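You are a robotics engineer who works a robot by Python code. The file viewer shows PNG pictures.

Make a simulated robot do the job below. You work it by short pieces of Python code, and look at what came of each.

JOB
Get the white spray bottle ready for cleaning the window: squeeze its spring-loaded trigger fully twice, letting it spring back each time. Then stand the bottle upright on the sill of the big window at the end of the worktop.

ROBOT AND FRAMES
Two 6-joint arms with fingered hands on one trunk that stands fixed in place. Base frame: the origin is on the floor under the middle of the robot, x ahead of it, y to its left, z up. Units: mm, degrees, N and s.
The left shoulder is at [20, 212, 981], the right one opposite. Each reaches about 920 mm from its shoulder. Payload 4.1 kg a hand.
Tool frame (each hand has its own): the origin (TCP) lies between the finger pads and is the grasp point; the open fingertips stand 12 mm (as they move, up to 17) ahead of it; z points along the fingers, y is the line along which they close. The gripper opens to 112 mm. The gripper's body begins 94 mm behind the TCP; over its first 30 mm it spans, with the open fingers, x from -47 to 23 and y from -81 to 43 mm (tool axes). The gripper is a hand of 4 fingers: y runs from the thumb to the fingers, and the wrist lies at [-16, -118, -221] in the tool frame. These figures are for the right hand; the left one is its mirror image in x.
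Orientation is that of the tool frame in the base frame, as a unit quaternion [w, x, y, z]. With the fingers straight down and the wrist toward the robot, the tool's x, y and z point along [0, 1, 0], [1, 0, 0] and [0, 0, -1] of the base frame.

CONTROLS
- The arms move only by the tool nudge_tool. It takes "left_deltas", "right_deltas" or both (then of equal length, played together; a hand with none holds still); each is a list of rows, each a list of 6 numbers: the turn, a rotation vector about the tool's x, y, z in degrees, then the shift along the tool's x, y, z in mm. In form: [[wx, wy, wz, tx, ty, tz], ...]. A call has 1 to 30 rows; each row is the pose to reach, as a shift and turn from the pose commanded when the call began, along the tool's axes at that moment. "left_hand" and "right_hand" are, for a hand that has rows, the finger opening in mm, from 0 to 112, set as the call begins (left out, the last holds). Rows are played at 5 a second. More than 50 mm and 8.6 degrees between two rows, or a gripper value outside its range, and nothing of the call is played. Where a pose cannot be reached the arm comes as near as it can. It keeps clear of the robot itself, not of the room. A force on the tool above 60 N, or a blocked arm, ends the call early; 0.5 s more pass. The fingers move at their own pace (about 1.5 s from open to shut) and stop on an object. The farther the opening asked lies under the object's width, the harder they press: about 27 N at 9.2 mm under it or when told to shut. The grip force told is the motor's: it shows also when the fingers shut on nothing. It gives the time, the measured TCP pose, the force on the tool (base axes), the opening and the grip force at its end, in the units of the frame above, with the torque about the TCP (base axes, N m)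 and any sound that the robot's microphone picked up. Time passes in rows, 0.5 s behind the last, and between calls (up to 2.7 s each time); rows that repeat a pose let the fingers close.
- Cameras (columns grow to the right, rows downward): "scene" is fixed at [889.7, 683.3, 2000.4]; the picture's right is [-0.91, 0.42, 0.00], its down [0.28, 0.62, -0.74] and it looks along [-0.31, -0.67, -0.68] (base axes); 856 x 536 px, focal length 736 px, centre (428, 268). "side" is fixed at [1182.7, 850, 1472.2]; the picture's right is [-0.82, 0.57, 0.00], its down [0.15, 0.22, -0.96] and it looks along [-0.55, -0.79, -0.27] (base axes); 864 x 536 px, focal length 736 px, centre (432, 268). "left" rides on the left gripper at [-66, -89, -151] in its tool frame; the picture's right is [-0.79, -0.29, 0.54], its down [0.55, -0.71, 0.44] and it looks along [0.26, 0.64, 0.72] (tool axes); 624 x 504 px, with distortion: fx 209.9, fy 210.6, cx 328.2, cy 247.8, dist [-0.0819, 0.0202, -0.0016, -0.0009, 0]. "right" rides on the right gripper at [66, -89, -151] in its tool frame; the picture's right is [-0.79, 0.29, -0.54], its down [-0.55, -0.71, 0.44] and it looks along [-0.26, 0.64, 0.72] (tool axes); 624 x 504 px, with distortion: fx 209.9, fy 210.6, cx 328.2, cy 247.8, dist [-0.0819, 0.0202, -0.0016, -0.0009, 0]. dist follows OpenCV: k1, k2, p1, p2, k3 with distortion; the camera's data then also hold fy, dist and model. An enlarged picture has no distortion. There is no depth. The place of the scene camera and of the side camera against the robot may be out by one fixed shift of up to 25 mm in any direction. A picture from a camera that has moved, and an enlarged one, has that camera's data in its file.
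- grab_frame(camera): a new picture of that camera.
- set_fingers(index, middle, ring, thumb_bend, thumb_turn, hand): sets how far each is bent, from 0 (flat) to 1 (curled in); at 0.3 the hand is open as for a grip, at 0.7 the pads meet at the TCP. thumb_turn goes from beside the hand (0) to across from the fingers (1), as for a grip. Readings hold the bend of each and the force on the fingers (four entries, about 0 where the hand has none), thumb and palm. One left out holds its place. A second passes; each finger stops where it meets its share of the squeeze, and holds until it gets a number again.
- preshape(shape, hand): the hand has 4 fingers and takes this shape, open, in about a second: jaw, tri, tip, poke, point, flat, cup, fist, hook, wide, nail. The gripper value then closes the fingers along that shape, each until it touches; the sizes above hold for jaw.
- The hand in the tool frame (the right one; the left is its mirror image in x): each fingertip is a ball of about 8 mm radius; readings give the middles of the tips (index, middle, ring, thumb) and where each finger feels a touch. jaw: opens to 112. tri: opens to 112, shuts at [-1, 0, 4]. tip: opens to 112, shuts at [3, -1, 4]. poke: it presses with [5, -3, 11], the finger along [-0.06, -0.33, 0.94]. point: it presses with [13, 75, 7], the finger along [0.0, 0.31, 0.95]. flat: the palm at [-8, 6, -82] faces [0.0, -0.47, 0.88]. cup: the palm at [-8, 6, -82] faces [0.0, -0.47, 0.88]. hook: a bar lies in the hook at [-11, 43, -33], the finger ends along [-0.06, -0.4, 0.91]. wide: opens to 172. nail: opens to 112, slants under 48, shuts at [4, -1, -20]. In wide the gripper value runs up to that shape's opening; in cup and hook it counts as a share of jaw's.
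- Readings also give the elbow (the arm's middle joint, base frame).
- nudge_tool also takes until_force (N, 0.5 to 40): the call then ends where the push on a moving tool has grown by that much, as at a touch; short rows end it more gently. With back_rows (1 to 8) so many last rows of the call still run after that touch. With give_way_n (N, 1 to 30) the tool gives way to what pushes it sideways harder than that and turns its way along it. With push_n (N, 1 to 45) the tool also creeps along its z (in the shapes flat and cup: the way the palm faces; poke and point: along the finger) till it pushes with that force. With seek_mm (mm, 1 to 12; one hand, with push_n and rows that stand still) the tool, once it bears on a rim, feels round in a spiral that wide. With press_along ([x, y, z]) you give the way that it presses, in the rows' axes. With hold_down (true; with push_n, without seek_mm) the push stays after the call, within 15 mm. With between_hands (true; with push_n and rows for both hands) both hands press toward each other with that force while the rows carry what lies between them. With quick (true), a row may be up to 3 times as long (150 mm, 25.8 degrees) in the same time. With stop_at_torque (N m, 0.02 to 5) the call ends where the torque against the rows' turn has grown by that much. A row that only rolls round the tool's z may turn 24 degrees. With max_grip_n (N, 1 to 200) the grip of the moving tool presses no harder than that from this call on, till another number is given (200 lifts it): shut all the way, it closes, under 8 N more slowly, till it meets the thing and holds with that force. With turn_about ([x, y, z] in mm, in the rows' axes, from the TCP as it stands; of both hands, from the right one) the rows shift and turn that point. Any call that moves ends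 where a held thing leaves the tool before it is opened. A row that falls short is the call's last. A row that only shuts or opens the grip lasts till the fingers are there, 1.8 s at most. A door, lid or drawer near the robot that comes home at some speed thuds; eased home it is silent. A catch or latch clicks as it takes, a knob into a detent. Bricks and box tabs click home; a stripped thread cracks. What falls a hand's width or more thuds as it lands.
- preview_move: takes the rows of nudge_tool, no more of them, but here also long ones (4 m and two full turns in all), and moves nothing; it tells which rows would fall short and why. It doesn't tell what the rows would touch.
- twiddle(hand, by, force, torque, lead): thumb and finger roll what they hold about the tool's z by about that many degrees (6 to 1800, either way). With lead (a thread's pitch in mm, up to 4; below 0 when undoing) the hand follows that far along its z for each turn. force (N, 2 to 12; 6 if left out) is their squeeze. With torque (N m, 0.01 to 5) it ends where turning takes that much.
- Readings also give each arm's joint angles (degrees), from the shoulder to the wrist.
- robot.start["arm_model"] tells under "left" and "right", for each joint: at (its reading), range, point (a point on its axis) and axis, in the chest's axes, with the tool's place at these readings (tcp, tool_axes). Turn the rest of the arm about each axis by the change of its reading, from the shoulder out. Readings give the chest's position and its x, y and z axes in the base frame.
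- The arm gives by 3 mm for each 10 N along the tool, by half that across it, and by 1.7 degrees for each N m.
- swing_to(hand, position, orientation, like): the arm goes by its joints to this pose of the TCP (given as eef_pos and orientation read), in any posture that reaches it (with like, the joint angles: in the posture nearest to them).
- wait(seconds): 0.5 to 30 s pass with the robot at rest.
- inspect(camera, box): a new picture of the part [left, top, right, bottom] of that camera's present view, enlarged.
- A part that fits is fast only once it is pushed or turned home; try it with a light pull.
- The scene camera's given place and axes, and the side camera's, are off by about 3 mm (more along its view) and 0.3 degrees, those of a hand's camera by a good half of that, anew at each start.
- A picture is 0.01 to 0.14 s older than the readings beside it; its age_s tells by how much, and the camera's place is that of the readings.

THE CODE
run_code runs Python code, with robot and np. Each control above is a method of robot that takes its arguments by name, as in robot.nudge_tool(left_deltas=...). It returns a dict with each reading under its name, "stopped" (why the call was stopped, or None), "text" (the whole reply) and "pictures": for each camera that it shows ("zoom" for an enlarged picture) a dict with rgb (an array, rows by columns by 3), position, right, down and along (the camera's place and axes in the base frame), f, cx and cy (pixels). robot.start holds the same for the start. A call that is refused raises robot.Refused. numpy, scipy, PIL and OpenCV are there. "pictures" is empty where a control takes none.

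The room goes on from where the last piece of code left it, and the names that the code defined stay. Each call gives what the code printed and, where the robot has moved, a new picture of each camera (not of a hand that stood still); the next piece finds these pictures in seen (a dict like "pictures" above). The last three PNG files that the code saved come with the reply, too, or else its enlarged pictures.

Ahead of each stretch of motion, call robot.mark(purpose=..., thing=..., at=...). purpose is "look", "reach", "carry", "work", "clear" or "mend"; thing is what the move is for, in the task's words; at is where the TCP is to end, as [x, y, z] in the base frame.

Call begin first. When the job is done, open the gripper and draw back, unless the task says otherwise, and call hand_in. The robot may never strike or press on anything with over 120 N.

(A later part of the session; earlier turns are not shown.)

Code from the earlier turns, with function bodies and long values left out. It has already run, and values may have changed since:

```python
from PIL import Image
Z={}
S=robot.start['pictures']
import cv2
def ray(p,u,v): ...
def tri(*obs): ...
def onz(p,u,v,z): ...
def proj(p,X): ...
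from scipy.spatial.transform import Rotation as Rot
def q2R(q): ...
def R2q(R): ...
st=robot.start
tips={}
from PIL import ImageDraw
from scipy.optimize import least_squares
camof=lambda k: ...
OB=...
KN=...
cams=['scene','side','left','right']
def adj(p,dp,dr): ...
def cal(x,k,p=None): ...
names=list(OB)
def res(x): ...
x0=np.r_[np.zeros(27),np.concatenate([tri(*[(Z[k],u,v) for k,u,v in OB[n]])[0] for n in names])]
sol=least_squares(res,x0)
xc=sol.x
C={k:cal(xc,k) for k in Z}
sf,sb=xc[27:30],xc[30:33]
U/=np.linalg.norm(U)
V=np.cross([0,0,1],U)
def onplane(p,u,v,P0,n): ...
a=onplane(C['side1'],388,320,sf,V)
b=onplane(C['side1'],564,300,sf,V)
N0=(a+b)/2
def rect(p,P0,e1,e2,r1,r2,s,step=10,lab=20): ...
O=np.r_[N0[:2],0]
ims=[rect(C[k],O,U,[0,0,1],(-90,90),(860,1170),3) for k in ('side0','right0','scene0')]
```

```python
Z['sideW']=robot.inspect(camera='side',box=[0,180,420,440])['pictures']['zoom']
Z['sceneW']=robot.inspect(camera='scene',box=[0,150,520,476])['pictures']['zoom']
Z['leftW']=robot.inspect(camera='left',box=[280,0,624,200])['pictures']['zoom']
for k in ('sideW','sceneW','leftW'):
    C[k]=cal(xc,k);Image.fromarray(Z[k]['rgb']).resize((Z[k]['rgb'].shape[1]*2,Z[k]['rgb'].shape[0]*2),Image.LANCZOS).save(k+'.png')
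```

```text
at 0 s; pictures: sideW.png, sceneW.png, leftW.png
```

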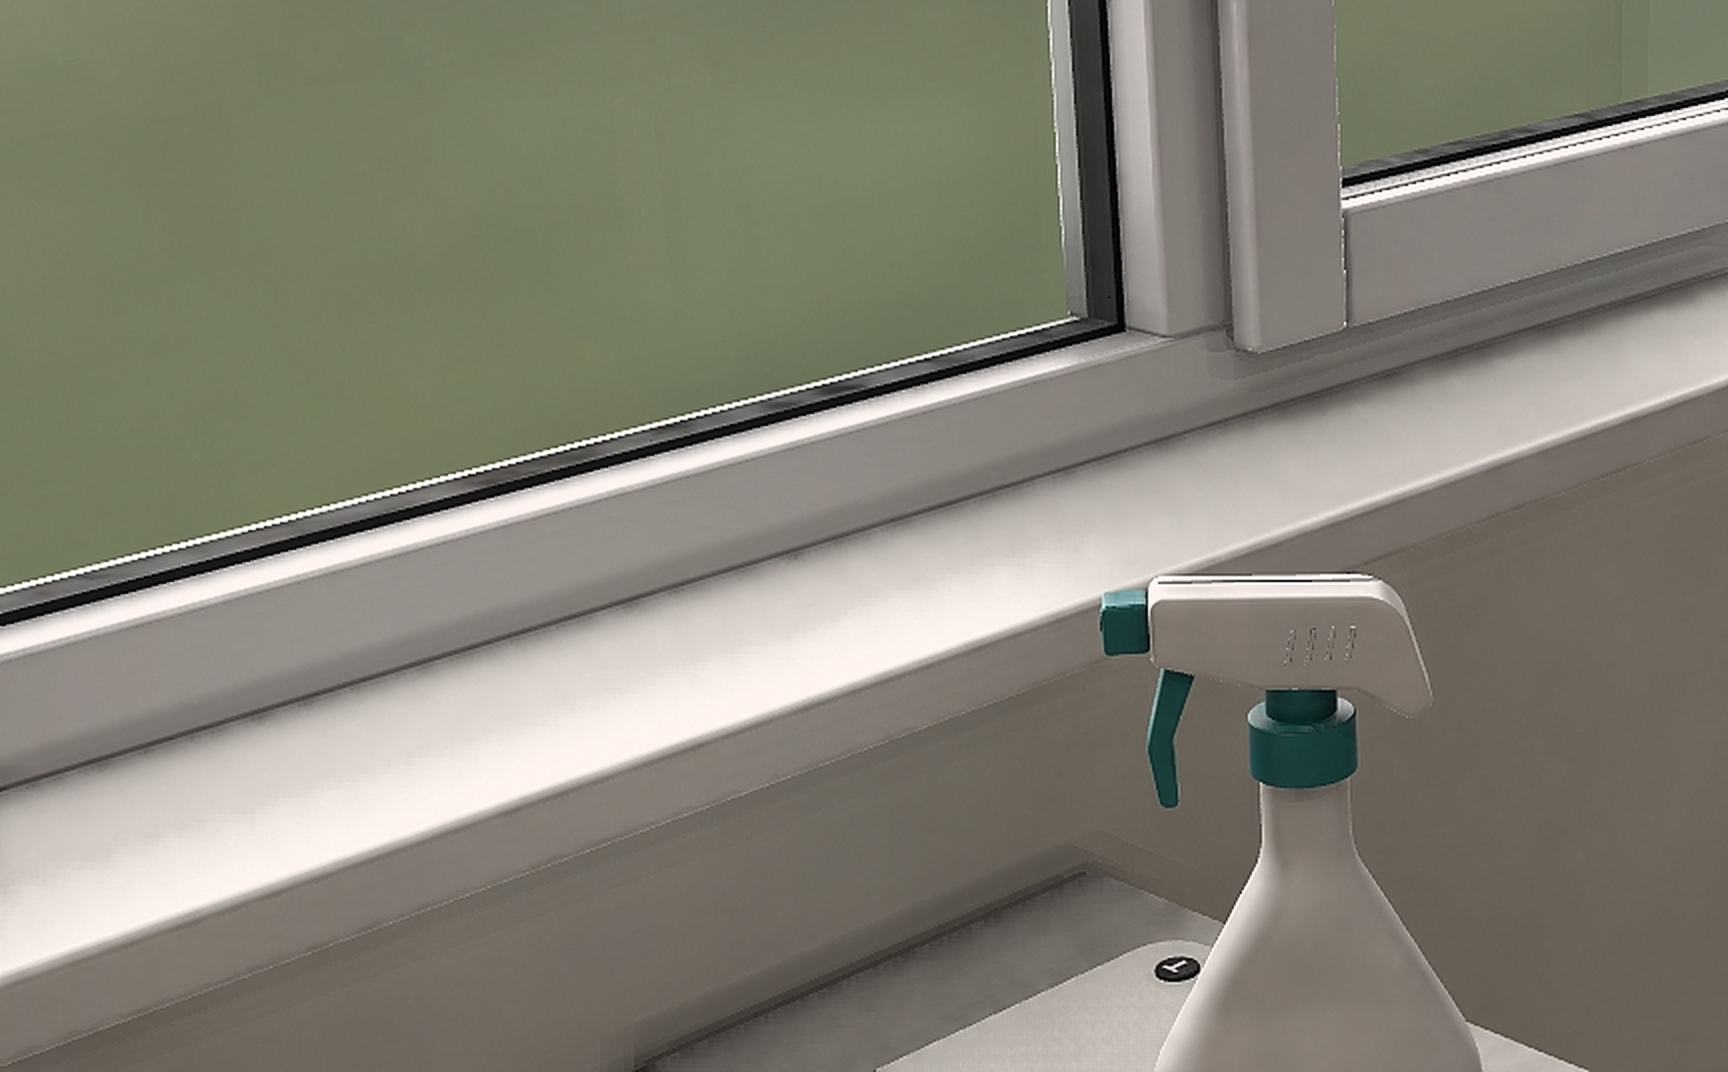

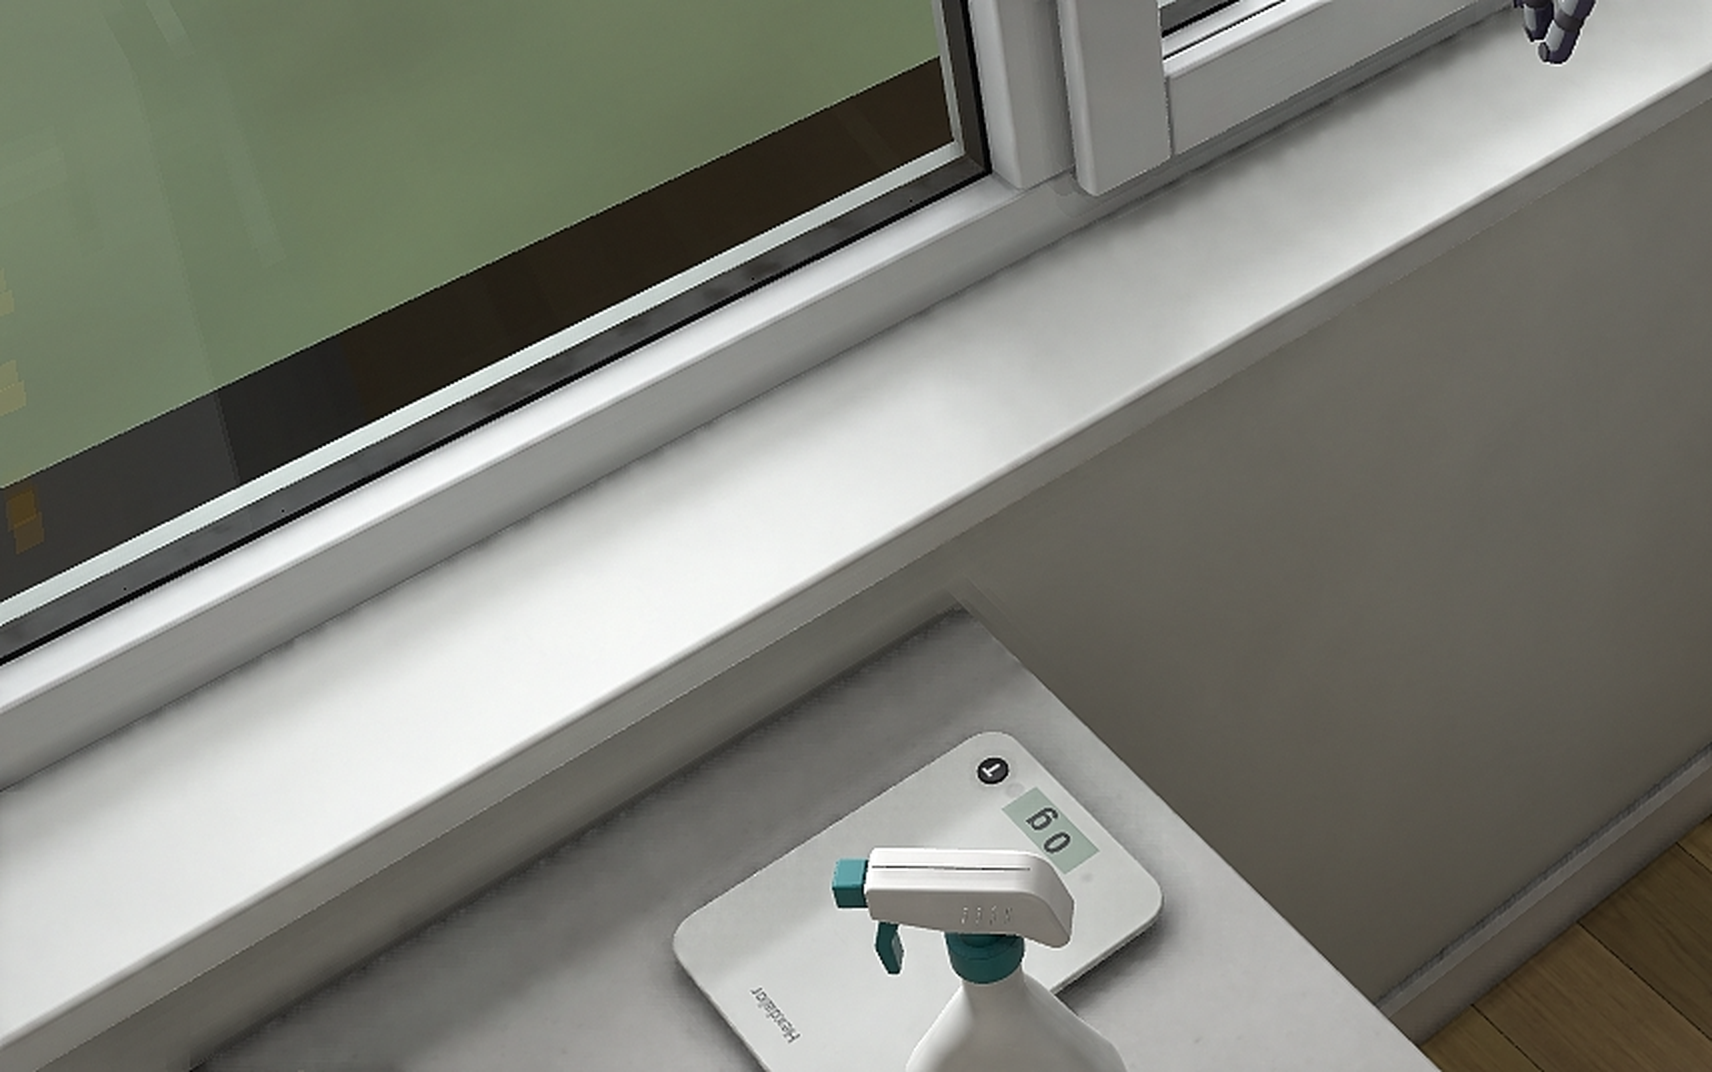

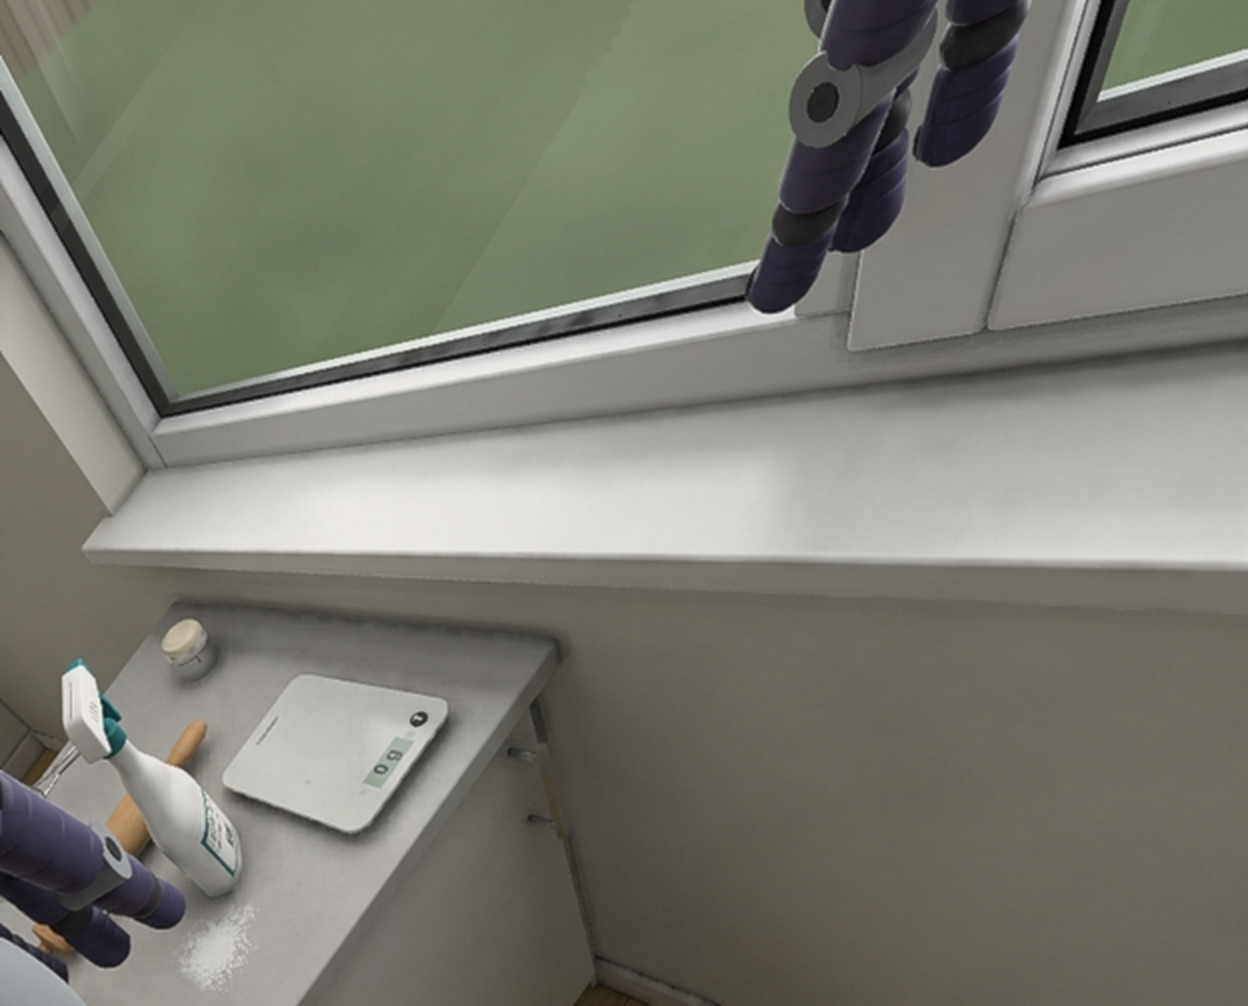

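```python
def line3(obs,xs):
    # planes through each camera and its picture line; solve (y,z) at given x
    pl=[]
    for k,a,b in obs:
        o,d1=ray(C[k],a[0]/2,a[1]/2);_,d2=ray(C[k],b[0]/2,b[1]/2);n=np.cross(d1,d2);n/=np.linalg.norm(n);pl.append((n,n@o))
    for x in xs:
        A=np.array([n[1:] for n,_ in pl]);B=np.array([c-n[0]*x for n,c in pl]);s=np.linalg.lstsq(A,B,rcond=None)[0]
        print('  ',x,s.round(1),(A@s-B).round(1))
xs=[200,500,800,1000]
print('front top');line3([('sideW',(0,981),(1728,382)),('sceneW',(0,1040),(1712,68)),('leftW',(90,550),(1248,564))],xs)
print('front bottom');line3([('sideW',(0,1060),(1728,432)),('sceneW',(35,1072),(1712,97)),('leftW',(93,562),(1248,615))],xs)
print('back');line3([('sideW',(0,791),(1728,270)),('sceneW',(0,792),(1515,8)),('leftW',(150,470),(1248,341))],xs)
print('frame top');line3([('sideW',(0,660),(1168,337)),('sceneW',(0,705),(1020,190)),('leftW',(158,433),(798,317))],xs)
print('seal');line3([('sideW',(0,625),(1124,331)),('sceneW',(0,664),(990,172)),('leftW',(163,417),(748,301))],xs)
print('sash corner',tri((C['sideW'],1252/2,351/2),(C['sceneW'],1095/2,195/2),(C['leftW'],851/2,350/2)))
print('mullion corner',tri((C['sideW'],1168/2,336/2),(C['sceneW'],1020/2,189/2),(C['leftW'],797/2,316/2)))
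print('handle tip',tri((C['side'],325,124),(C['scene'],346,90)), 'pivot',tri((C['side'],322,57),(C['scene'],340,20)))
print('top corner',tri((C['sideW'],1088/2,873/2),(C['sceneW'],962/2,608/2),(C['leftW'],556/2,641/2)))
print(onz(C['scene'],498,535,880),onz(C['scene'],293,336,880))
```

```text
front top
   200 [-452.9 1030. ] [-0.2 -0.9  1. ]
   500 [-359.  1029.4] [ 0.  0. -0.]
   800 [-265.  1028.7] [ 0.2  0.9 -1.1]
   1000 [-202.3 1028.2] [ 0.3  1.5 -1.8]
front bottom
   200 [-452.2 1002.7] [ 0.1  0.4 -0.5]
   500 [-357.1 1003.5] [ 0.   0.2 -0.2]
   800 [-262.  1004.2] [-0.  -0.   0.1]
   1000 [-198.6 1004.7] [-0.  -0.2  0.2]
back
   200 [-594.7 1036.6] [-0.2 -0.3  0.5]
   500 [-503.3 1035.1] [-0.  -0.   0.1]
   800 [-411.9 1033.7] [ 0.1  0.3 -0.4]
   1000 [-350.9 1032.7] [ 0.3  0.5 -0.7]
frame top
   200 [-600.6 1086.3] [ 0.8  1.1 -1.9]
   500 [-510.4 1082.8] [ 0.7  0.9 -1.5]
   800 [-420.3 1079.3] [ 0.5  0.7 -1.2]
   1000 [-360.1 1077. ] [ 0.4  0.6 -1. ]
seal
   200 [-636.3 1079.8] [ 1.1  1.4 -2.4]
   500 [-541.7 1080.2] [ 0.9  1.1 -1.9]
   800 [-447.1 1080.6] [ 0.6  0.8 -1.4]
   1000 [-384.  1080.8] [ 0.5  0.6 -1. ]
sash corner (array([ 574.9, -467.6, 1069.2]), [2.2, 1.4, 1.7])
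mullion corner (array([ 617.1, -475.1, 1082.1]), [0.6, 1.0, 1.3])
handle tip (array([ 536.4, -430.8, 1349.2]), [1.0, 1.0]) pivot (array([ 532.4, -441.6, 1471.3]), [0.5, 0.5])
top corner (array([ 720.7, -347.5,  877.7]), [2.0, 1.4, 2.2])
[545.2 206.2 880. ] [ 719.9 -343.3  880. ]
at 0 s; pictures: none, as the robot has not moved
```

```python
AM=robot.start['arm_model']['right'];CH=np.array(robot.start['chest position'])
def fk(q):
    R=np.eye(3);t=np.zeros(3);pts=[]
    for i in range(7):
        p=np.array(AM['point'][i]);a=np.array(AM['axis'][i]);pts.append(R@p+t+CH)
        if i==2:continue
        Ri=Rot.from_rotvec(a/np.linalg.norm(a)*np.radians(q[i]-AM['at'][i])).as_matrix()
        t=R@(p-Ri@p)+t;R=R@Ri
    return R@np.array(AM['tcp'])+t+CH,R@np.array(AM['tool_axes']).T,np.array(pts)
lo=np.array(AM['range'])[:,0];hi=np.array(AM['range'])[:,1];J=[0,1,3,4,5,6]
def ik(P,R,q0):
    def full(x):q=np.zeros(7);q[J]=x;return q
    def f(x):
        p,r,_=fk(full(x));return np.r_[p-P,200*Rot.from_matrix(r@R.T).as_rotvec()]
    s=least_squares(f,np.clip(np.array(q0)[J],lo[J]+1e-3,hi[J]-1e-3),bounds=(lo[J],hi[J]));return full(s.x),np.linalg.norm(s.fun)
def Rz(a):return Rot.from_euler('z',a,degrees=True).as_matrix()
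def Rgrip(yaw,roll=10,pitch=0):
    u=np.array([np.cos(np.radians(yaw)),np.sin(np.radians(yaw)),0]);v=np.cross([0,0,1],u)
    R=np.c_[[0,0,1],u,v]
    return R@Rot.from_euler('y',pitch,degrees=True).as_matrix()@Rot.from_euler('z',-roll,degrees=True).as_matrix()
YAW=-23.76
RG=Rgrip(YAW);print(RG.round(3))
PG=np.r_[N0[:2],1073]-RG[:,2]*5
P0=np.array(st['right_eef_pos']);R0=q2R(st['right_orientation'])
E=np.array([0.955,0.297,0]);Nn=np.array([-0.297,0.955,0]);F0=np.array([500,-359,1033.])
def room(p):d=np.array(p)-F0;return np.array([d@E,d@Nn,d[2]]).round(0)
def show(P,R,q,lab=''):
    q,e=ik(P,R,q);_,_,pts=fk(q);print(lab,P.round(0),'q',q.round(0),'err',round(e,1),'elbow',pts[3].round(0),room(pts[3]),'wrist',pts[5].round(0),room(pts[5]));return q
def interp(Pa,Ra,Pb,Rb,s):return Pa+(Pb-Pa)*s,Rot.from_rotvec(Rot.from_matrix(Rb@Ra.T).as_rotvec()*s).as_matrix()@Ra
q=np.array(AM['at']);PP=PG-RG[:,2]*80
for s in np.linspace(0,1,9):q=show(*interp(P0,R0,PP,RG,s),q)
qg=show(PG,RG,q,'grasp')
for x in (600,680,740):
  q=qg
  for yaw in (-73,-100,-120,-140,-163):
    q=show(np.array([x,-431+0.312*(x-500),1073+153]),Rgrip(yaw),q,str(yaw))
```

```text
[[-0.159  0.901  0.403]
 [ 0.07  -0.397  0.915]
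 [ 0.985  0.174  0.   ]]
 [ 334. -206. 1299.] q [-54.  -4.   0.  84. -44.  94.  49.] err 0.0 elbow [  25. -334. 1335.] [-446.  165.  302.] wrist [ 215. -206. 1520.] [-226.  231.  487.]
 [ 388. -184. 1270.] q [-44.  -5.   0.  90. -39.  75.  53.] err 0.0 elbow [  24. -336. 1334.] [-448.  163.  301.] wrist [ 254. -222. 1480.] [-194.  204.  447.]
 [ 442. -162. 1242.] q [-36.  -3.   0.  96. -34.  55.  56.] err 0.0 elbow [  32. -332. 1335.] [-439.  165.  302.] wrist [ 293. -236. 1431.] [-161.  179.  398.]
 [ 496. -140. 1214.] q [-28.   0.   0. 101. -30.  36.  58.] err 0.0 elbow [  53. -323. 1337.] [-416.  167.  304.] wrist [ 334. -244. 1376.] [-125.  159.  343.]
 [ 550. -118. 1186.] q [-22.   6.   0. 104. -24.  16.  57.] err 0.0 elbow [  91. -311. 1335.] [-377.  167.  302.] wrist [ 376. -248. 1314.] [-85. 143. 281.]
 [ 603.  -97. 1158.] q [-15.  14.   0. 109. -41.  -6.  79.] err 0.0 elbow [ 141. -302. 1323.] [-325.  161.  290.] wrist [ 421. -244. 1248.] [-42. 133. 215.]
 [ 657.  -75. 1129.] q [-13.  25.   0. 106. -31. -22.  74.] err 0.0 elbow [ 204. -283. 1299.] [-260.  160.  266.] wrist [ 468. -233. 1178.] [  7. 130. 145.]
 [ 711.  -53. 1101.] q [-11.  37.   0.  99. -29. -36.  77.] err 0.0 elbow [ 269. -261. 1256.] [-191.  162.  223.] wrist [ 518. -215. 1107.] [ 60. 133.  74.]
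 [ 765.  -31. 1073.] q [-10.  51.   0.  86. -28. -47.  83.] err 0.0 elbow [ 327. -232. 1193.] [-127.  173.  160.] wrist [ 572. -188. 1036.] [119. 142.   3.]
grasp [ 797.   42. 1073.] q [-16.  60.   0.  71. -22. -39.  81.] err 0.0 elbow [ 346. -176. 1160.] [-93. 220. 127.] wrist [ 604. -115. 1036.] [172. 202.   3.]
-73 [ 600. -400. 1226.] q [  1.   7.   0. 111.  23. -43.  42.] err 0.0 elbow [ 102. -339. 1323.] [-374.  137.  290.] wrist [ 355. -356. 1189.] [-137.   46.  156.]
-100 [ 600. -400. 1226.] q [-11.  16.   0. 101.  54. -71.  17.] err 0.0 elbow [ 155. -307. 1317.] [-314.  152.  284.] wrist [ 402. -250. 1189.] [-61. 134. 156.]
-120 [ 600. -400. 1226.] q [-15.  27.   0.  85.  64. -90.   8.] err 0.0 elbow [ 215. -271. 1295.] [-246.  169.  262.] wrist [ 465. -191. 1189.] [ 17. 171. 156.]
-140 [ 600. -400. 1226.] q [ -16.   41.    0.   62.   66. -106.   -3.] err 0.0 elbow [ 279. -232. 1250.] [-173.  187.  217.] wrist [ 545. -157. 1189.] [103. 179. 156.]
-163 [ 600. -400. 1226.] q [ -15.   69.    0.    3.   52. -112.  -35.] err 2.7 elbow [ 368. -160. 1106.] [-67. 230.  73.] wrist [ 640. -155. 1188.] [194. 154. 155.]
-73 [ 680. -375. 1226.] q [ -2.  19.   0.  95.  29. -40.  36.] err 0.0 elbow [ 173. -324. 1303.] [-302.  130.  270.] wrist [ 435. -331. 1189.] [-54.  46. 156.]
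-100 [ 680. -375. 1226.] q [-12.  28.   0.  82.  56. -67.  11.] err 0.0 elbow [ 222. -280. 1288.] [-242.  158.  255.] wrist [ 482. -225. 1189.] [ 22. 134. 156.]
-120 [ 680. -375. 1226.] q [-15.  40.   0.  63.  64. -86.  -1.] err 0.0 elbow [ 278. -236. 1251.] [-175.  184.  218.] wrist [ 545. -166. 1189.] [100. 171. 156.]
-140 [ 680. -375. 1226.] q [-16.  60.   0.  23.  62. -98. -21.] err 0.0 elbow [ 347. -175. 1158.] [-92. 221. 125.] wrist [ 625. -132. 1189.] [186. 179. 156.]
-163 [ 680. -375. 1226.] q [ -16.   72.    0.    3.   54. -103.  -33.] err 51.9 elbow [ 371. -148. 1093.] [-61. 240.  60.] wrist [ 645. -133. 1164.] [205. 173. 131.]
-73 [ 740. -356. 1226.] q [ -3.  28.   0.  80.  35. -36.  29.] err 0.0 elbow [ 224. -308. 1279.] [-248.  131.  246.] wrist [ 495. -312. 1189.] [  9.  46. 156.]
-100 [ 740. -356. 1226.] q [-12.  38.   0.  65.  59. -63.   4.] err 0.0 elbow [ 271. -256. 1255.] [-188.  166.  222.] wrist [ 542. -206. 1189.] [ 85. 134. 156.]
-120 [ 740. -356. 1226.] q [-15.  53.   0.  37.  65. -81. -12.] err 0.0 elbow [ 327. -200. 1193.] [-118.  203.  160.] wrist [ 605. -147. 1189.] [163. 171. 156.]
-140 [ 740. -356. 1226.] q [-16.  71.   0.   2.  62. -86. -30.] err 30.1 elbow [ 369. -148. 1098.] [-63. 241.  65.] wrist [ 640. -125. 1176.] [203. 182. 143.]
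-163 [ 740. -356. 1226.] q [-16.  73.   0.   3.  55. -96. -32.] err 89.1 elbow [ 372. -143. 1085.] [-58. 244.  52.] wrist [ 647. -123. 1150.] [211. 182. 117.]
at 0 s; pictures: none, as the robot has not moved
```

```python
qp,_=ik(PP,RG,[-10,51,0,86,-28,-47,83]);q0=np.array(AM['at'])
ft=np.array(st['right_fingertips'])
def bot(p):d=np.array(p)-O;return np.array([d@U,d@V,d[2]]).round(0)
for s in np.linspace(0,1,11):
    p,r,pts=fk(q0+(qp-q0)*s);print(round(s,1),p.round(0),'thumb',(p+r@ft[3]).round(0),bot(p+r@ft[3]),'index',bot(p+r@ft[0]),'cam',(p+r@[66,-89,-151]).round(0),'wrist',room(pts[5]))
def rows_to(Pa,Ra,poses):
    return [list(np.r_[np.degrees(Rot.from_matrix(Ra.T@R).as_rotvec()),Ra.T@(P-Pa)].round(3)) for P,R in poses]
q=q0
for s in np.linspace(0,1,21):
    q,e=ik(*interp(P0,R0,PP,RG,s),q);print(q.round(0))
```

```text
0.0 [ 334. -206. 1299.] thumb [ 271. -197. 1297.] [-385. -436. 1297.] index [-266. -390. 1296.] cam [ 255. -128. 1450.] wrist [-227.  231.  487.]
0.1 [ 396. -151. 1288.] thumb [ 333. -143. 1282.] [-350. -362. 1282.] index [-232. -313. 1290.] cam [ 304.  -91. 1439.] wrist [-174.  246.  465.]
0.2 [ 456. -101. 1272.] thumb [ 393.  -94. 1263.] [-315. -292. 1263.] index [-199. -242. 1278.] cam [ 353.  -60. 1423.] wrist [-122.  254.  436.]
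0.3 [ 512.  -57. 1252.] thumb [ 450.  -50. 1241.] [-281. -229. 1241.] index [-165. -179. 1263.] cam [ 401.  -38. 1402.] wrist [-71. 255. 400.]
0.4 [ 565.  -21. 1230.] thumb [ 503.  -13. 1217.] [-247. -174. 1217.] index [-132. -126. 1244.] cam [ 446.  -25. 1375.] wrist [-24. 251. 357.]
0.5 [ 613.    6. 1206.] thumb [ 551.   16. 1192.] [-214. -128. 1192.] index [ -99.  -84. 1223.] cam [ 489.  -21. 1344.] wrist [ 18. 241. 308.]
0.6 [ 656.   22. 1181.] thumb [ 595.   34. 1166.] [-182.  -94. 1166.] index [ -65.  -55. 1200.] cam [ 527.  -26. 1308.] wrist [ 54. 226. 254.]
0.7 [ 693.   27. 1155.] thumb [ 633.   42. 1140.] [-150.  -71. 1140.] index [ -32.  -40. 1176.] cam [ 560.  -40. 1268.] wrist [ 82. 207. 196.]
0.8 [ 725.   19. 1128.] thumb [ 665.   38. 1115.] [-119.  -62. 1115.] index [ 1.000e+00 -3.900e+01  1.151e+03] cam [ 586.  -63. 1224.] wrist [103. 187. 134.]
0.9 [ 749.   -0. 1101.] thumb [ 691.   23. 1089.] [ -89.  -66. 1089.] index [  32.  -53. 1124.] cam [ 604.  -94. 1175.] wrist [116. 164.  69.]
1.0 [ 765.  -31. 1073.] thumb [ 708.   -4. 1062.] [ -63.  -83. 1062.] index [  60.  -81. 1096.] cam [ 613. -129. 1123.] wrist [119. 142.   3.]
[-54.  -4.   0.  84. -44.  94.  49.]
[-50.  -5.   0.  86. -42.  87.  51.]
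[-46.  -5.   0.  89. -40.  79.  52.]
[-43.  -4.   0.  91. -38.  71.  54.]
[-39.  -4.   0.  94. -36.  63.  55.]
[-36.  -3.   0.  96. -34.  55.  56.]
[-32.  -2.   0.  98. -33.  47.  57.]
[-29.  -1.   0. 100. -31.  40.  58.]
[-27.   1.   0. 102. -29.  32.  58.]
[-24.   4.   0. 104. -27.  24.  58.]
[-22.   6.   0. 104. -24.  16.  57.]
[-20.   9.   0. 104. -17.  10.  53.]
[-18.  13.   0.  99.   4.   7.  34.]
[-15.  18.   0.  92.  37.   9.   3.]
[-11.  22.   0.  87.  65.  13. -24.]
[ -7.  26.   0.  85.  87.  17. -44.]
[ -4.  31.   0.  83. 102.  22. -58.]
[ -2.  36.   0.  81. 113.  27. -66.]
[ -1.  41.   0.  78. 120.  31. -70.]
[ -1.  47.   0.  74. 124.  35. -72.]
[ -0.  53.   0.  68. 128.  39. -72.]
at 0 s; pictures: none, as the robot has not moved
```

```python
np.set_printoptions(suppress=True,linewidth=170)
for back,side in ((110,0),(130,0),(110,-15)):
    PP=PG-RG[:,2]*back+U*side
    qp,_=ik(PP,RG,[-10,51,0,86,-28,-47,83]);print(back,PP.round(0),qp.round(0),room(fk(qp)[2][5]))
    for s in np.linspace(0.3,1,8):
        p,r,pts=fk(q0+(qp-q0)*s);print('  ',round(s,1),p.round(0),'thumb',bot(p+r@ft[3]),'index',bot(p+r@ft[0]),'cam',(p+r@[66,-89,-151]).round(0))
```

```text
110 [ 752.  -58. 1073.] [ -7.  48.   0.  91. -30. -49.  84.] [ 99. 119.   3.]
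   0.3 [ 513.  -66. 1250.] thumb [-276. -236. 1238.] index [-160. -188. 1261.] cam [ 401.  -45. 1399.]
   0.4 [ 565.  -33. 1227.] thumb [-242. -184. 1213.] index [-126. -138. 1241.] cam [ 446.  -35. 1371.]
   0.5 [ 612.  -10. 1202.] thumb [-208. -142. 1187.] index [ -93. -100. 1219.] cam [ 488.  -34. 1340.]
   0.6 [ 654.    4. 1177.] thumb [-176. -111. 1162.] index [ -59.  -74. 1196.] cam [ 524.  -42. 1304.]
   0.7 [ 689.    6. 1151.] thumb [-145.  -92. 1136.] index [ -27.  -61. 1172.] cam [ 555.  -60. 1264.]
   0.8 [ 718.   -4. 1125.] thumb [-115.  -86. 1111.] index [   5.  -63. 1148.] cam [ 579.  -85. 1221.]
   0.9 [ 740.  -26. 1099.] thumb [ -87.  -93. 1087.] index [  34.  -80. 1122.] cam [ 595. -118. 1173.]
   1.0 [ 752.  -58. 1073.] thumb [ -63. -113. 1062.] index [  60. -111. 1096.] cam [ 601. -157. 1123.]
130 [ 744.  -77. 1073.] [ -6.  47.   0.  93. -32. -50.  85.] [ 86. 104.   3.]
   0.3 [ 514.  -72. 1249.] thumb [-273. -242. 1237.] index [-157. -194. 1260.] cam [ 401.  -50. 1397.]
   0.4 [ 566.  -42. 1225.] thumb [-238. -192. 1211.] index [-122. -146. 1240.] cam [ 446.  -42. 1369.]
   0.5 [ 612.  -20. 1200.] thumb [-204. -152. 1185.] index [ -88. -110. 1218.] cam [ 487.  -43. 1337.]
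   0.6 [ 653.   -9. 1174.] thumb [-172. -123. 1159.] index [ -55.  -86. 1194.] cam [ 523.  -53. 1302.]
   0.7 [ 687.   -9. 1149.] thumb [-141. -106. 1134.] index [ -23.  -76. 1170.] cam [ 553.  -72. 1262.]
   0.8 [ 714.  -20. 1123.] thumb [-112. -101. 1109.] index [   8.  -80. 1146.] cam [ 575. -100. 1219.]
   0.9 [ 734.  -43. 1098.] thumb [ -86. -111. 1085.] index [  36.  -98. 1121.] cam [ 589. -135. 1172.]
   1.0 [ 744.  -77. 1073.] thumb [ -63. -133. 1062.] index [  60. -131. 1096.] cam [ 593. -175. 1123.]
110 [ 739.  -52. 1073.] [ -8.  47.   0.  94. -28. -51.  82.] [ 88. 129.   3.]
   0.3 [ 508.  -63. 1246.] thumb [-282. -237. 1235.] index [-167. -186. 1257.] cam [ 396.  -44. 1395.]
   0.4 [ 558.  -29. 1222.] thumb [-250. -185. 1209.] index [-135. -136. 1236.] cam [ 440.  -33. 1368.]
   0.5 [ 603.   -4. 1197.] thumb [-219. -143. 1183.] index [-104.  -97. 1214.] cam [ 480.  -31. 1336.]
   0.6 [ 643.   10. 1172.] thumb [-189. -111. 1157.] index [ -73.  -71. 1192.] cam [ 515.  -39. 1300.]
   0.7 [ 677.   12. 1147.] thumb [-159.  -92. 1133.] index [ -41.  -59. 1169.] cam [ 545.  -56. 1261.]
   0.8 [ 705.    3. 1123.] thumb [-130.  -86. 1109.] index [ -10.  -62. 1145.] cam [ 567.  -81. 1218.]
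   0.9 [ 726.  -19. 1098.] thumb [-102.  -93. 1085.] index [  19.  -79. 1121.] cam [ 582. -113. 1172.]
   1.0 [ 739.  -52. 1073.] thumb [ -78. -113. 1062.] index [  45. -111. 1096.] cam [ 587. -151. 1123.]
at 0 s; pictures: none, as the robot has not moved
```

```python
PP=PG-RG[:,2]*110
qp,_=ik(PP,RG,[-10,51,0,86,-28,-47,83])
robot.mark(purpose='reach',thing='white spray bottle',at=PG.round(0).tolist())
r=robot.swing_to(hand='right',position=PP.tolist(),orientation=[float(a) for a in R2q(RG)],like=qp.tolist())
print(r['text'])
```

```text
Traceback (most recent call last):
  File "code13", line 4, in <module>
    r=robot.swing_to(hand='right',position=PP.tolist(),orientation=[float(a) for a in R2q(RG)],like=qp.tolist())
Refused: it found no way there; nothing moved
at 0 s; pictures: scene, side
```

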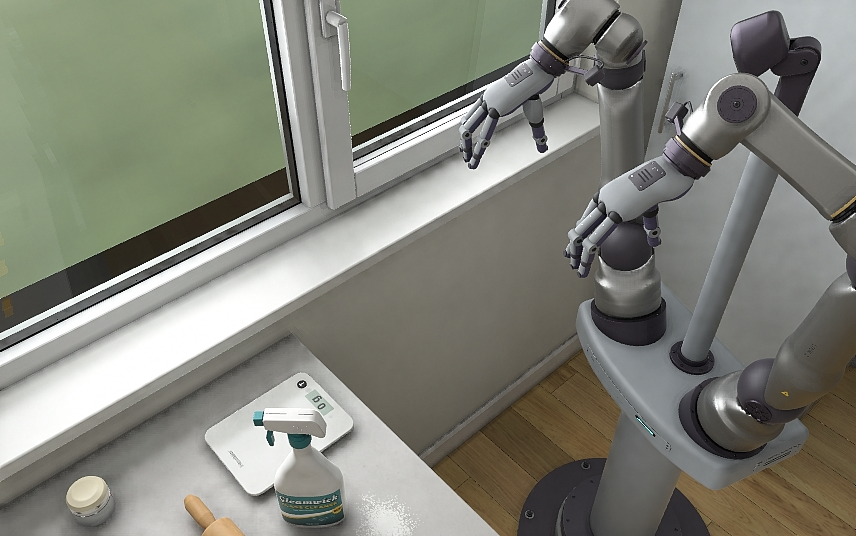

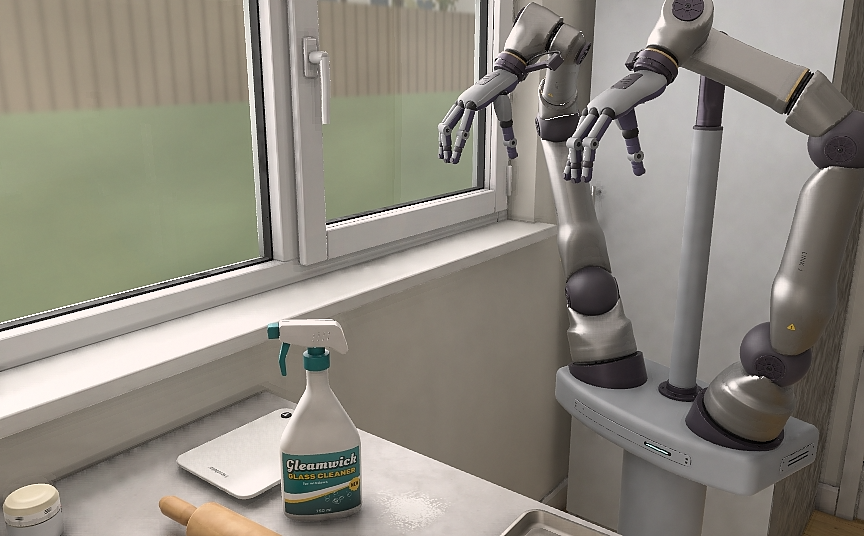

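```python
def jpath(qa,qb,ss,Pa,Ra):
    return [fk(qa+(qb-qa)*s)[:2] for s in ss]
pa=jpath(q0,qp,np.linspace(0,1,21)[1:],P0,R0)
pv=robot.preview_move(right_deltas=rows_to(P0,R0,pa+[(PG,RG)]));print(pv['text']);print(pv.keys())
pv=robot.preview_move(right_deltas=rows_to(P0,R0,[(PP,RG),(PG,RG)]));print(pv['text'])
```

```text
every row is in reach
right fingertips at the last pose, as now bent (base frame): [[853.0, 22.0, 1096.0], [858.0, 20.0, 1073.0], [860.0, 15.0, 1051.0], [740.0, 70.0, 1062.0]]
dict_keys(['stopped', 'text', 'every row is in reach', 'right fingertips at the last pose, as now bent (base frame)', 'pictures'])
every row is in reach
right fingertips at the last pose, as now bent (base frame): [[853.0, 22.0, 1096.0], [858.0, 20.0, 1073.0], [860.0, 15.0, 1051.0], [740.0, 70.0, 1062.0]]
at 0 s; pictures: scene, side
```

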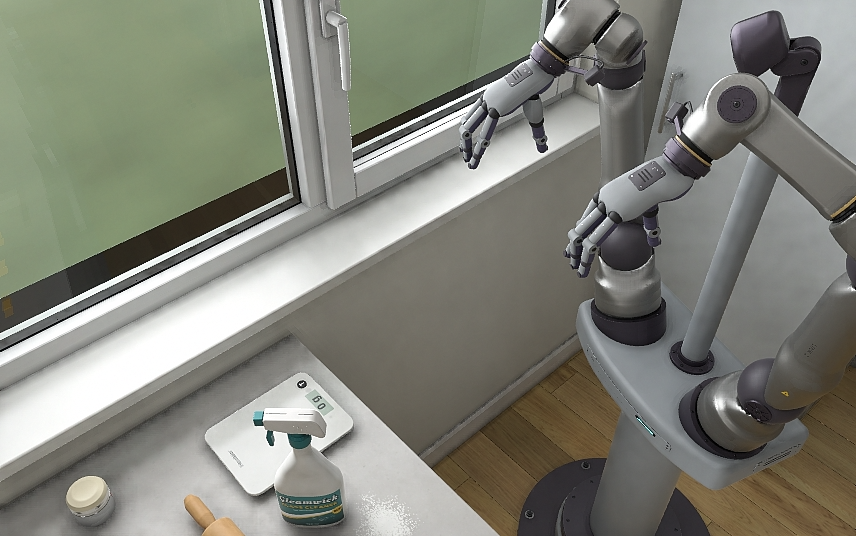

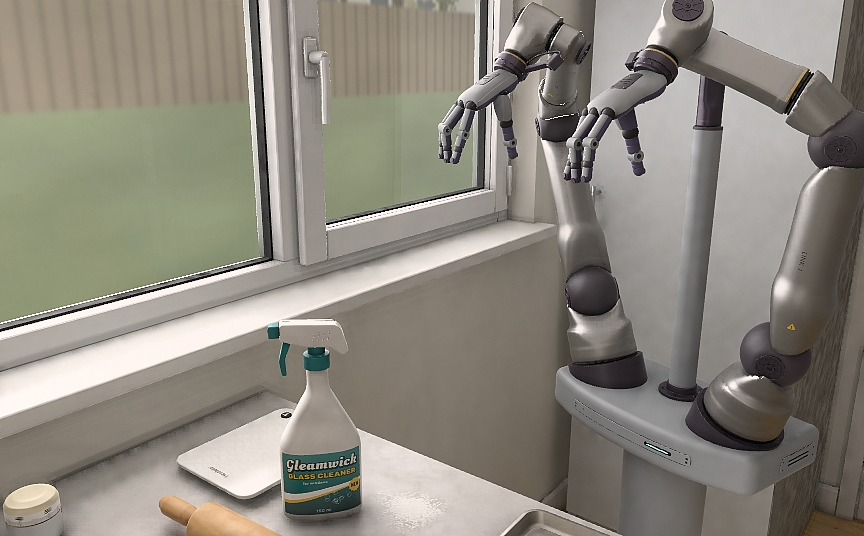

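```python
def wpath(qa,qb,posf,ss):
    out=[];q=np.array(qa,float)
    for s in ss:
        qq=qa+(qb-qa)*s
        def f(x):
            t=qq.copy();t[[0,1,3]]=x;return fk(t)[0]-posf(s)
        x=least_squares(f,q[[0,1,3]]).x;q=qq.copy();q[[0,1,3]]=x;out.append(q)
    return out
def ease(n,a=0.25):
    t=np.linspace(0,1,2001);v=np.minimum(1,np.minimum(t,1-t)/a+0.05);c=np.cumsum(v);c=(c-c[0])/(c[-1]-c[0]);return np.interp(np.linspace(0,1,n+1)[1:],t,c)
PP=PG-RG[:,2]*85
qp,_=ik(PP,RG,[-10,51,0,86,-28,-47,83])
Pc=np.array([640,-150,1190.])
qs=wpath(q0,qp,lambda s:(1-s)**2*P0+2*s*(1-s)*Pc+s*s*PP,ease(20))
pa=[fk(q)[:2] for q in qs];pa[-1]=(PP,RG)
def steps(Pa,Ra,poses):
    o=[]
    for P,R in poses:o.append((np.linalg.norm(P-Pa),np.degrees(Rot.from_matrix(Ra.T@R).magnitude())));Pa,Ra=P,R
    return np.array(o)
for q,(p,r_),sx in zip(qs,pa,steps(P0,R0,pa)):print(q.round(0),p.round(0),sx.round(1),'wrist',room(fk(q)[2][5]),'elb',room(fk(q)[2][3]),'ring',room(p+r_@ft[2]),'idx',bot(p+r_@ft[0]))
print(robot.preview_move(right_deltas=rows_to(P0,R0,pa))['text'])
```

```text
[-53.  -4.   0.  84. -44.  93.  50.] [ 340. -205. 1297.] [6.4 0.7] wrist [-222.  230.  484.] elb [-445.  166.  302.] ring [-64. 136. 264.] idx [-261. -387. 1293.]
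[-51.  -4.   0.  85. -43.  89.  51.] [ 354. -202. 1292.] [14.8  1.7] wrist [-212.  225.  478.] elb [-442.  167.  303.] ring [-51. 134. 259.] idx [-249. -380. 1289.]
[-48.  -3.   0.  86. -43.  84.  52.] [ 375. -198. 1284.] [22.9  2.7] wrist [-197.  219.  467.] elb [-438.  169.  304.] ring [-31. 131. 251.] idx [-231. -368. 1283.]
[-44.  -2.   0.  87. -42.  78.  53.] [ 403. -192. 1273.] [30.5  3.6] wrist [-177.  210.  452.] elb [-430.  171.  305.] ring [ -3. 127. 239.] idx [-207. -353. 1274.]
[-39.   0.   0.  89. -41.  69.  55.] [ 437. -184. 1260.] [37.4  4.6] wrist [-154.  199.  431.] elb [-420.  173.  306.] ring [ 31. 124. 225.] idx [-178. -333. 1263.]
[-35.   2.   0.  91. -40.  60.  58.] [ 472. -175. 1246.] [38.3  5. ] wrist [-130.  187.  408.] elb [-407.  174.  306.] ring [ 65. 122. 209.] idx [-150. -312. 1251.]
[-31.   4.   0.  92. -39.  51.  60.] [ 505. -166. 1231.] [37.1  5.1] wrist [-108.  175.  384.] elb [-392.  175.  306.] ring [ 99. 121. 193.] idx [-124. -292. 1239.]
[-27.   7.   0.  94. -38.  42.  62.] [ 536. -156. 1217.] [35.9  5.3] wrist [-86. 164. 357.] elb [-376.  175.  304.] ring [132. 121. 177.] idx [ -99. -271. 1227.]
[-24.   9.   0.  95. -37.  33.  64.] [ 566. -146. 1202.] [34.8  5.5] wrist [-65. 153. 330.] elb [-358.  173.  301.] ring [164. 123. 160.] idx [ -75. -251. 1214.]
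[-21.  12.   0.  96. -36.  23.  66.] [ 594. -135. 1188.] [33.7  5.7] wrist [-45. 144. 300.] elb [-338.  172.  297.] ring [195. 125. 143.] idx [ -54. -231. 1201.]
[-19.  16.   0.  96. -35.  14.  69.] [ 621. -124. 1173.] [32.6  5.9] wrist [-24. 135. 268.] elb [-316.  169.  290.] ring [225. 129. 126.] idx [ -33. -212. 1188.]
[-16.  19.   0.  97. -34.   5.  71.] [ 647. -112. 1159.] [31.5  6.1] wrist [ -4. 128. 235.] elb [-292.  167.  282.] ring [254. 134. 109.] idx [ -15. -192. 1175.]
[-14.  24.   0.  97. -33.  -4.  73.] [ 670. -100. 1144.] [30.6  6.3] wrist [ 16. 124. 200.] elb [-267.  164.  270.] ring [281. 140.  92.] idx [   2. -173. 1161.]
[-13.  28.   0.  96. -32. -13.  75.] [ 693.  -87. 1129.] [29.6  6.5] wrist [ 36. 121. 162.] elb [-240.  162.  256.] ring [308. 148.  75.] idx [  17. -154. 1147.]
[-12.  33.   0.  95. -31. -22.  77.] [ 713.  -74. 1114.] [28.8  6.7] wrist [ 56. 121. 123.] elb [-212.  161.  237.] ring [334. 156.  59.] idx [  31. -136. 1133.]
[-11.  39.   0.  93. -30. -31.  79.] [ 732.  -61. 1100.] [26.4  6.5] wrist [ 76. 124.  84.] elb [-184.  162.  216.] ring [357. 165.  44.] idx [  43. -118. 1120.]
[-10.  43.   0.  91. -29. -37.  81.] [ 745.  -51. 1089.] [20.5  5.4] wrist [ 92. 129.  51.] elb [-161.  164.  196.] ring [375. 173.  32.] idx [  51. -105. 1110.]
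[-10.  47.   0.  89. -29. -42.  82.] [ 754.  -43. 1081.] [14.8  4.1] wrist [104. 133.  26.] elb [-145.  167.  179.] ring [387. 179.  24.] idx [  56.  -95. 1102.]
[-10.  50.   0.  88. -28. -46.  83.] [ 760.  -38. 1075.] [9.3 2.7] wrist [112. 137.  10.] elb [-134.  169.  167.] ring [395. 183.  19.] idx [  59.  -89. 1098.]
[-10.  51.   0.  87. -28. -47.  83.] [ 763.  -36. 1073.] [3.9 1.2] wrist [116. 138.   3.] elb [-129.  170.  162.] ring [398. 185.  17.] idx [  60.  -86. 1096.]
every row is in reach
right fingertips at the last pose, as now bent (base frame): [[819.0, -55.0, 1096.0], [824.0, -57.0, 1073.0], [826.0, -63.0, 1051.0], [706.0, -8.0, 1062.0]]
at 0 s; pictures: scene, side
```

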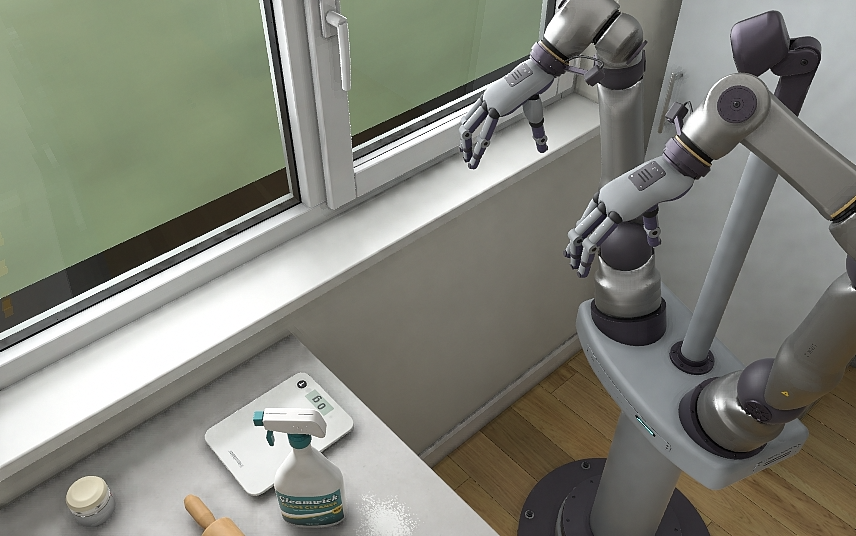

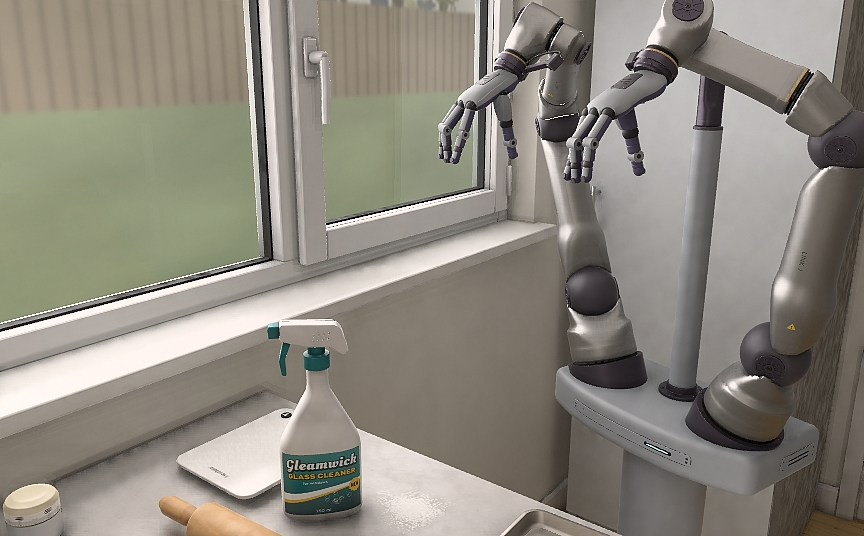

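```python
robot.mark(purpose='reach',thing='white spray bottle',at=PG.round(0).tolist())
r=robot.nudge_tool(right_deltas=rows_to(P0,R0,pa),right_hand=112)
def brief(r):
    print('\n'.join(l for l in r['text'].split('\n') if not l.startswith(('left_','chest'))))
brief(r)
Pc_,Rc_=PP.copy(),RG.copy()
```

```text
t: 4.5
right_eef_pos: [763.5, -35.6, 1072.6]
right_orientation: [-0.331, 0.556, 0.436, 0.626]
right_ft_force: [0.2, 1.1, -1.0]
right_ft_torque: [-0.01, 0.02, 0.03]
right_gripper_width: 111.7
right_grasp_force: 0.1
right_shape: jaw
right_bend: [0.3, 0.3, 0.3, 0.3, 0.97]
right_finger forces: [0.0, 0.0, 0.1, 0.1, 0.0, 0.1]
right_fingertips: [[11.8, 63.0, 3.5], [-11.1, 63.7, 3.3], [-34.5, 63.9, -0.5], [-0.1, -63.8, 1.9]]
right_joint angles: [-9.7, 50.6, 0.0, 87.2, -28.0, -47.3, 82.8]
right_elbow: [326.2, -234.1, 1193.6]
right joints allow a turn about the tool's z of: [40.0, -70.0]
at 4 s; pictures: scene, right, side
```

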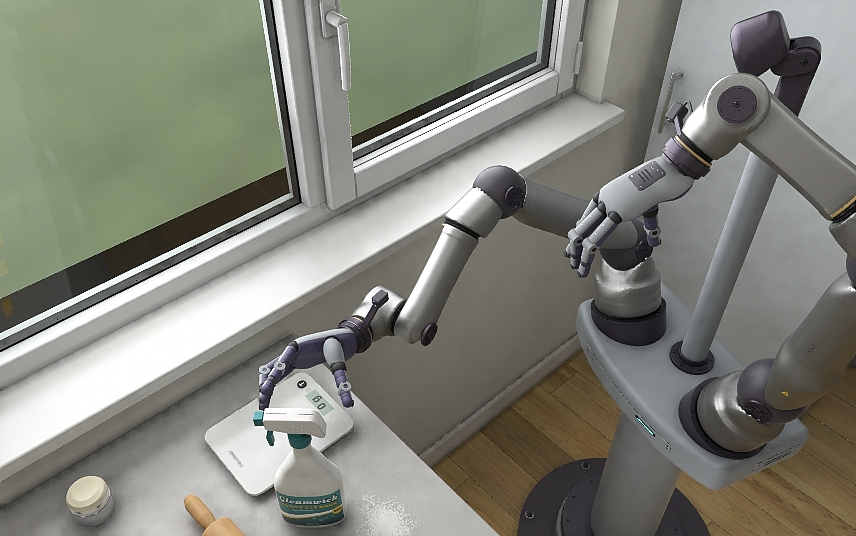

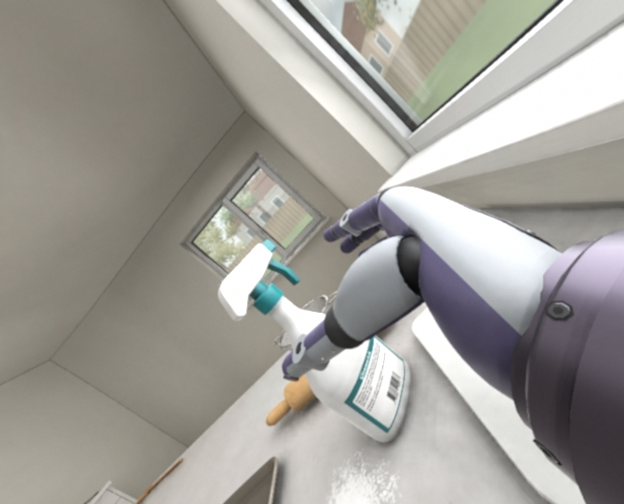

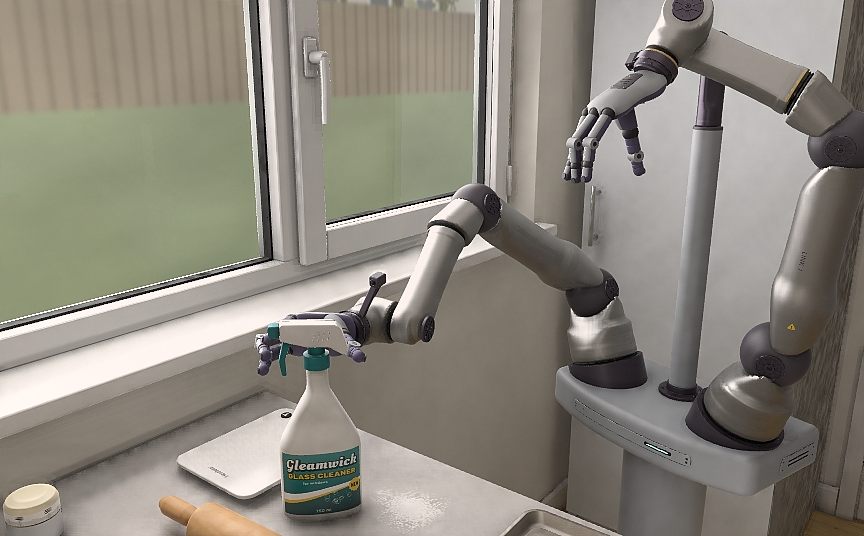

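```python
def zoom(cam,box):
    p=robot.inspect(camera=cam,box=box)['pictures']['zoom']
    if cam in('scene','side','left'):return cal(xc,cam,p)
    return p
def tipsW(r):return np.array(r['right_eef_pos'])+np.array(r['right_fingertips'])@q2R(r['right_orientation']).T
def B(u,v,z):return O+u*U+v*V+np.array([0,0,z])
def overlay(p,name,pts=(),balls=(),lines=(),s=1.5):
    im=Image.fromarray(p['rgb']).resize((int(p['rgb'].shape[1]*s),int(p['rgb'].shape[0]*s)),Image.LANCZOS);d=ImageDraw.Draw(im)
    for X in pts:
        u,v=proj(p,X)[0]*s;d.ellipse([u-2,v-2,u+2,v+2],fill=(255,0,0))
    for X in balls:
        u,v=proj(p,X)[0]*s;rr=8*p['f']*s/((X-p['position'])@p['along']);d.ellipse([u-rr,v-rr,u+rr,v+rr],outline=(255,255,0))
    for L in lines:d.line([tuple(a) for a in proj(p,np.array(L))*s],fill=(255,0,0))
    im.save(name)
circ=lambda rad,z:[B(rad*np.cos(a),rad*np.sin(a),z) for a in np.linspace(0,2*np.pi,40)]
trig=[(41,1125),(47,1099),(44.5,1080.5),(39,1080.5),(39.5,1101),(32,1122)]
LN=[circ(16.5,1105),circ(16.5,1086.5),[sf,sb],[B(u,-7,z) for u,z in trig]]
zr=zoom('right',[210,230,320,335]);overlay(zr,'a.png',lines=LN,balls=tipsW(r),s=2)
zs=zoom('side',[245,305,385,392]);overlay(zs,'b.png',lines=LN,balls=tipsW(r))
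zc=zoom('scene',[235,355,385,455]);overlay(zc,'c.png',lines=LN,balls=tipsW(r))
```

```text
at 4 s; pictures: a.png, b.png, c.png
```

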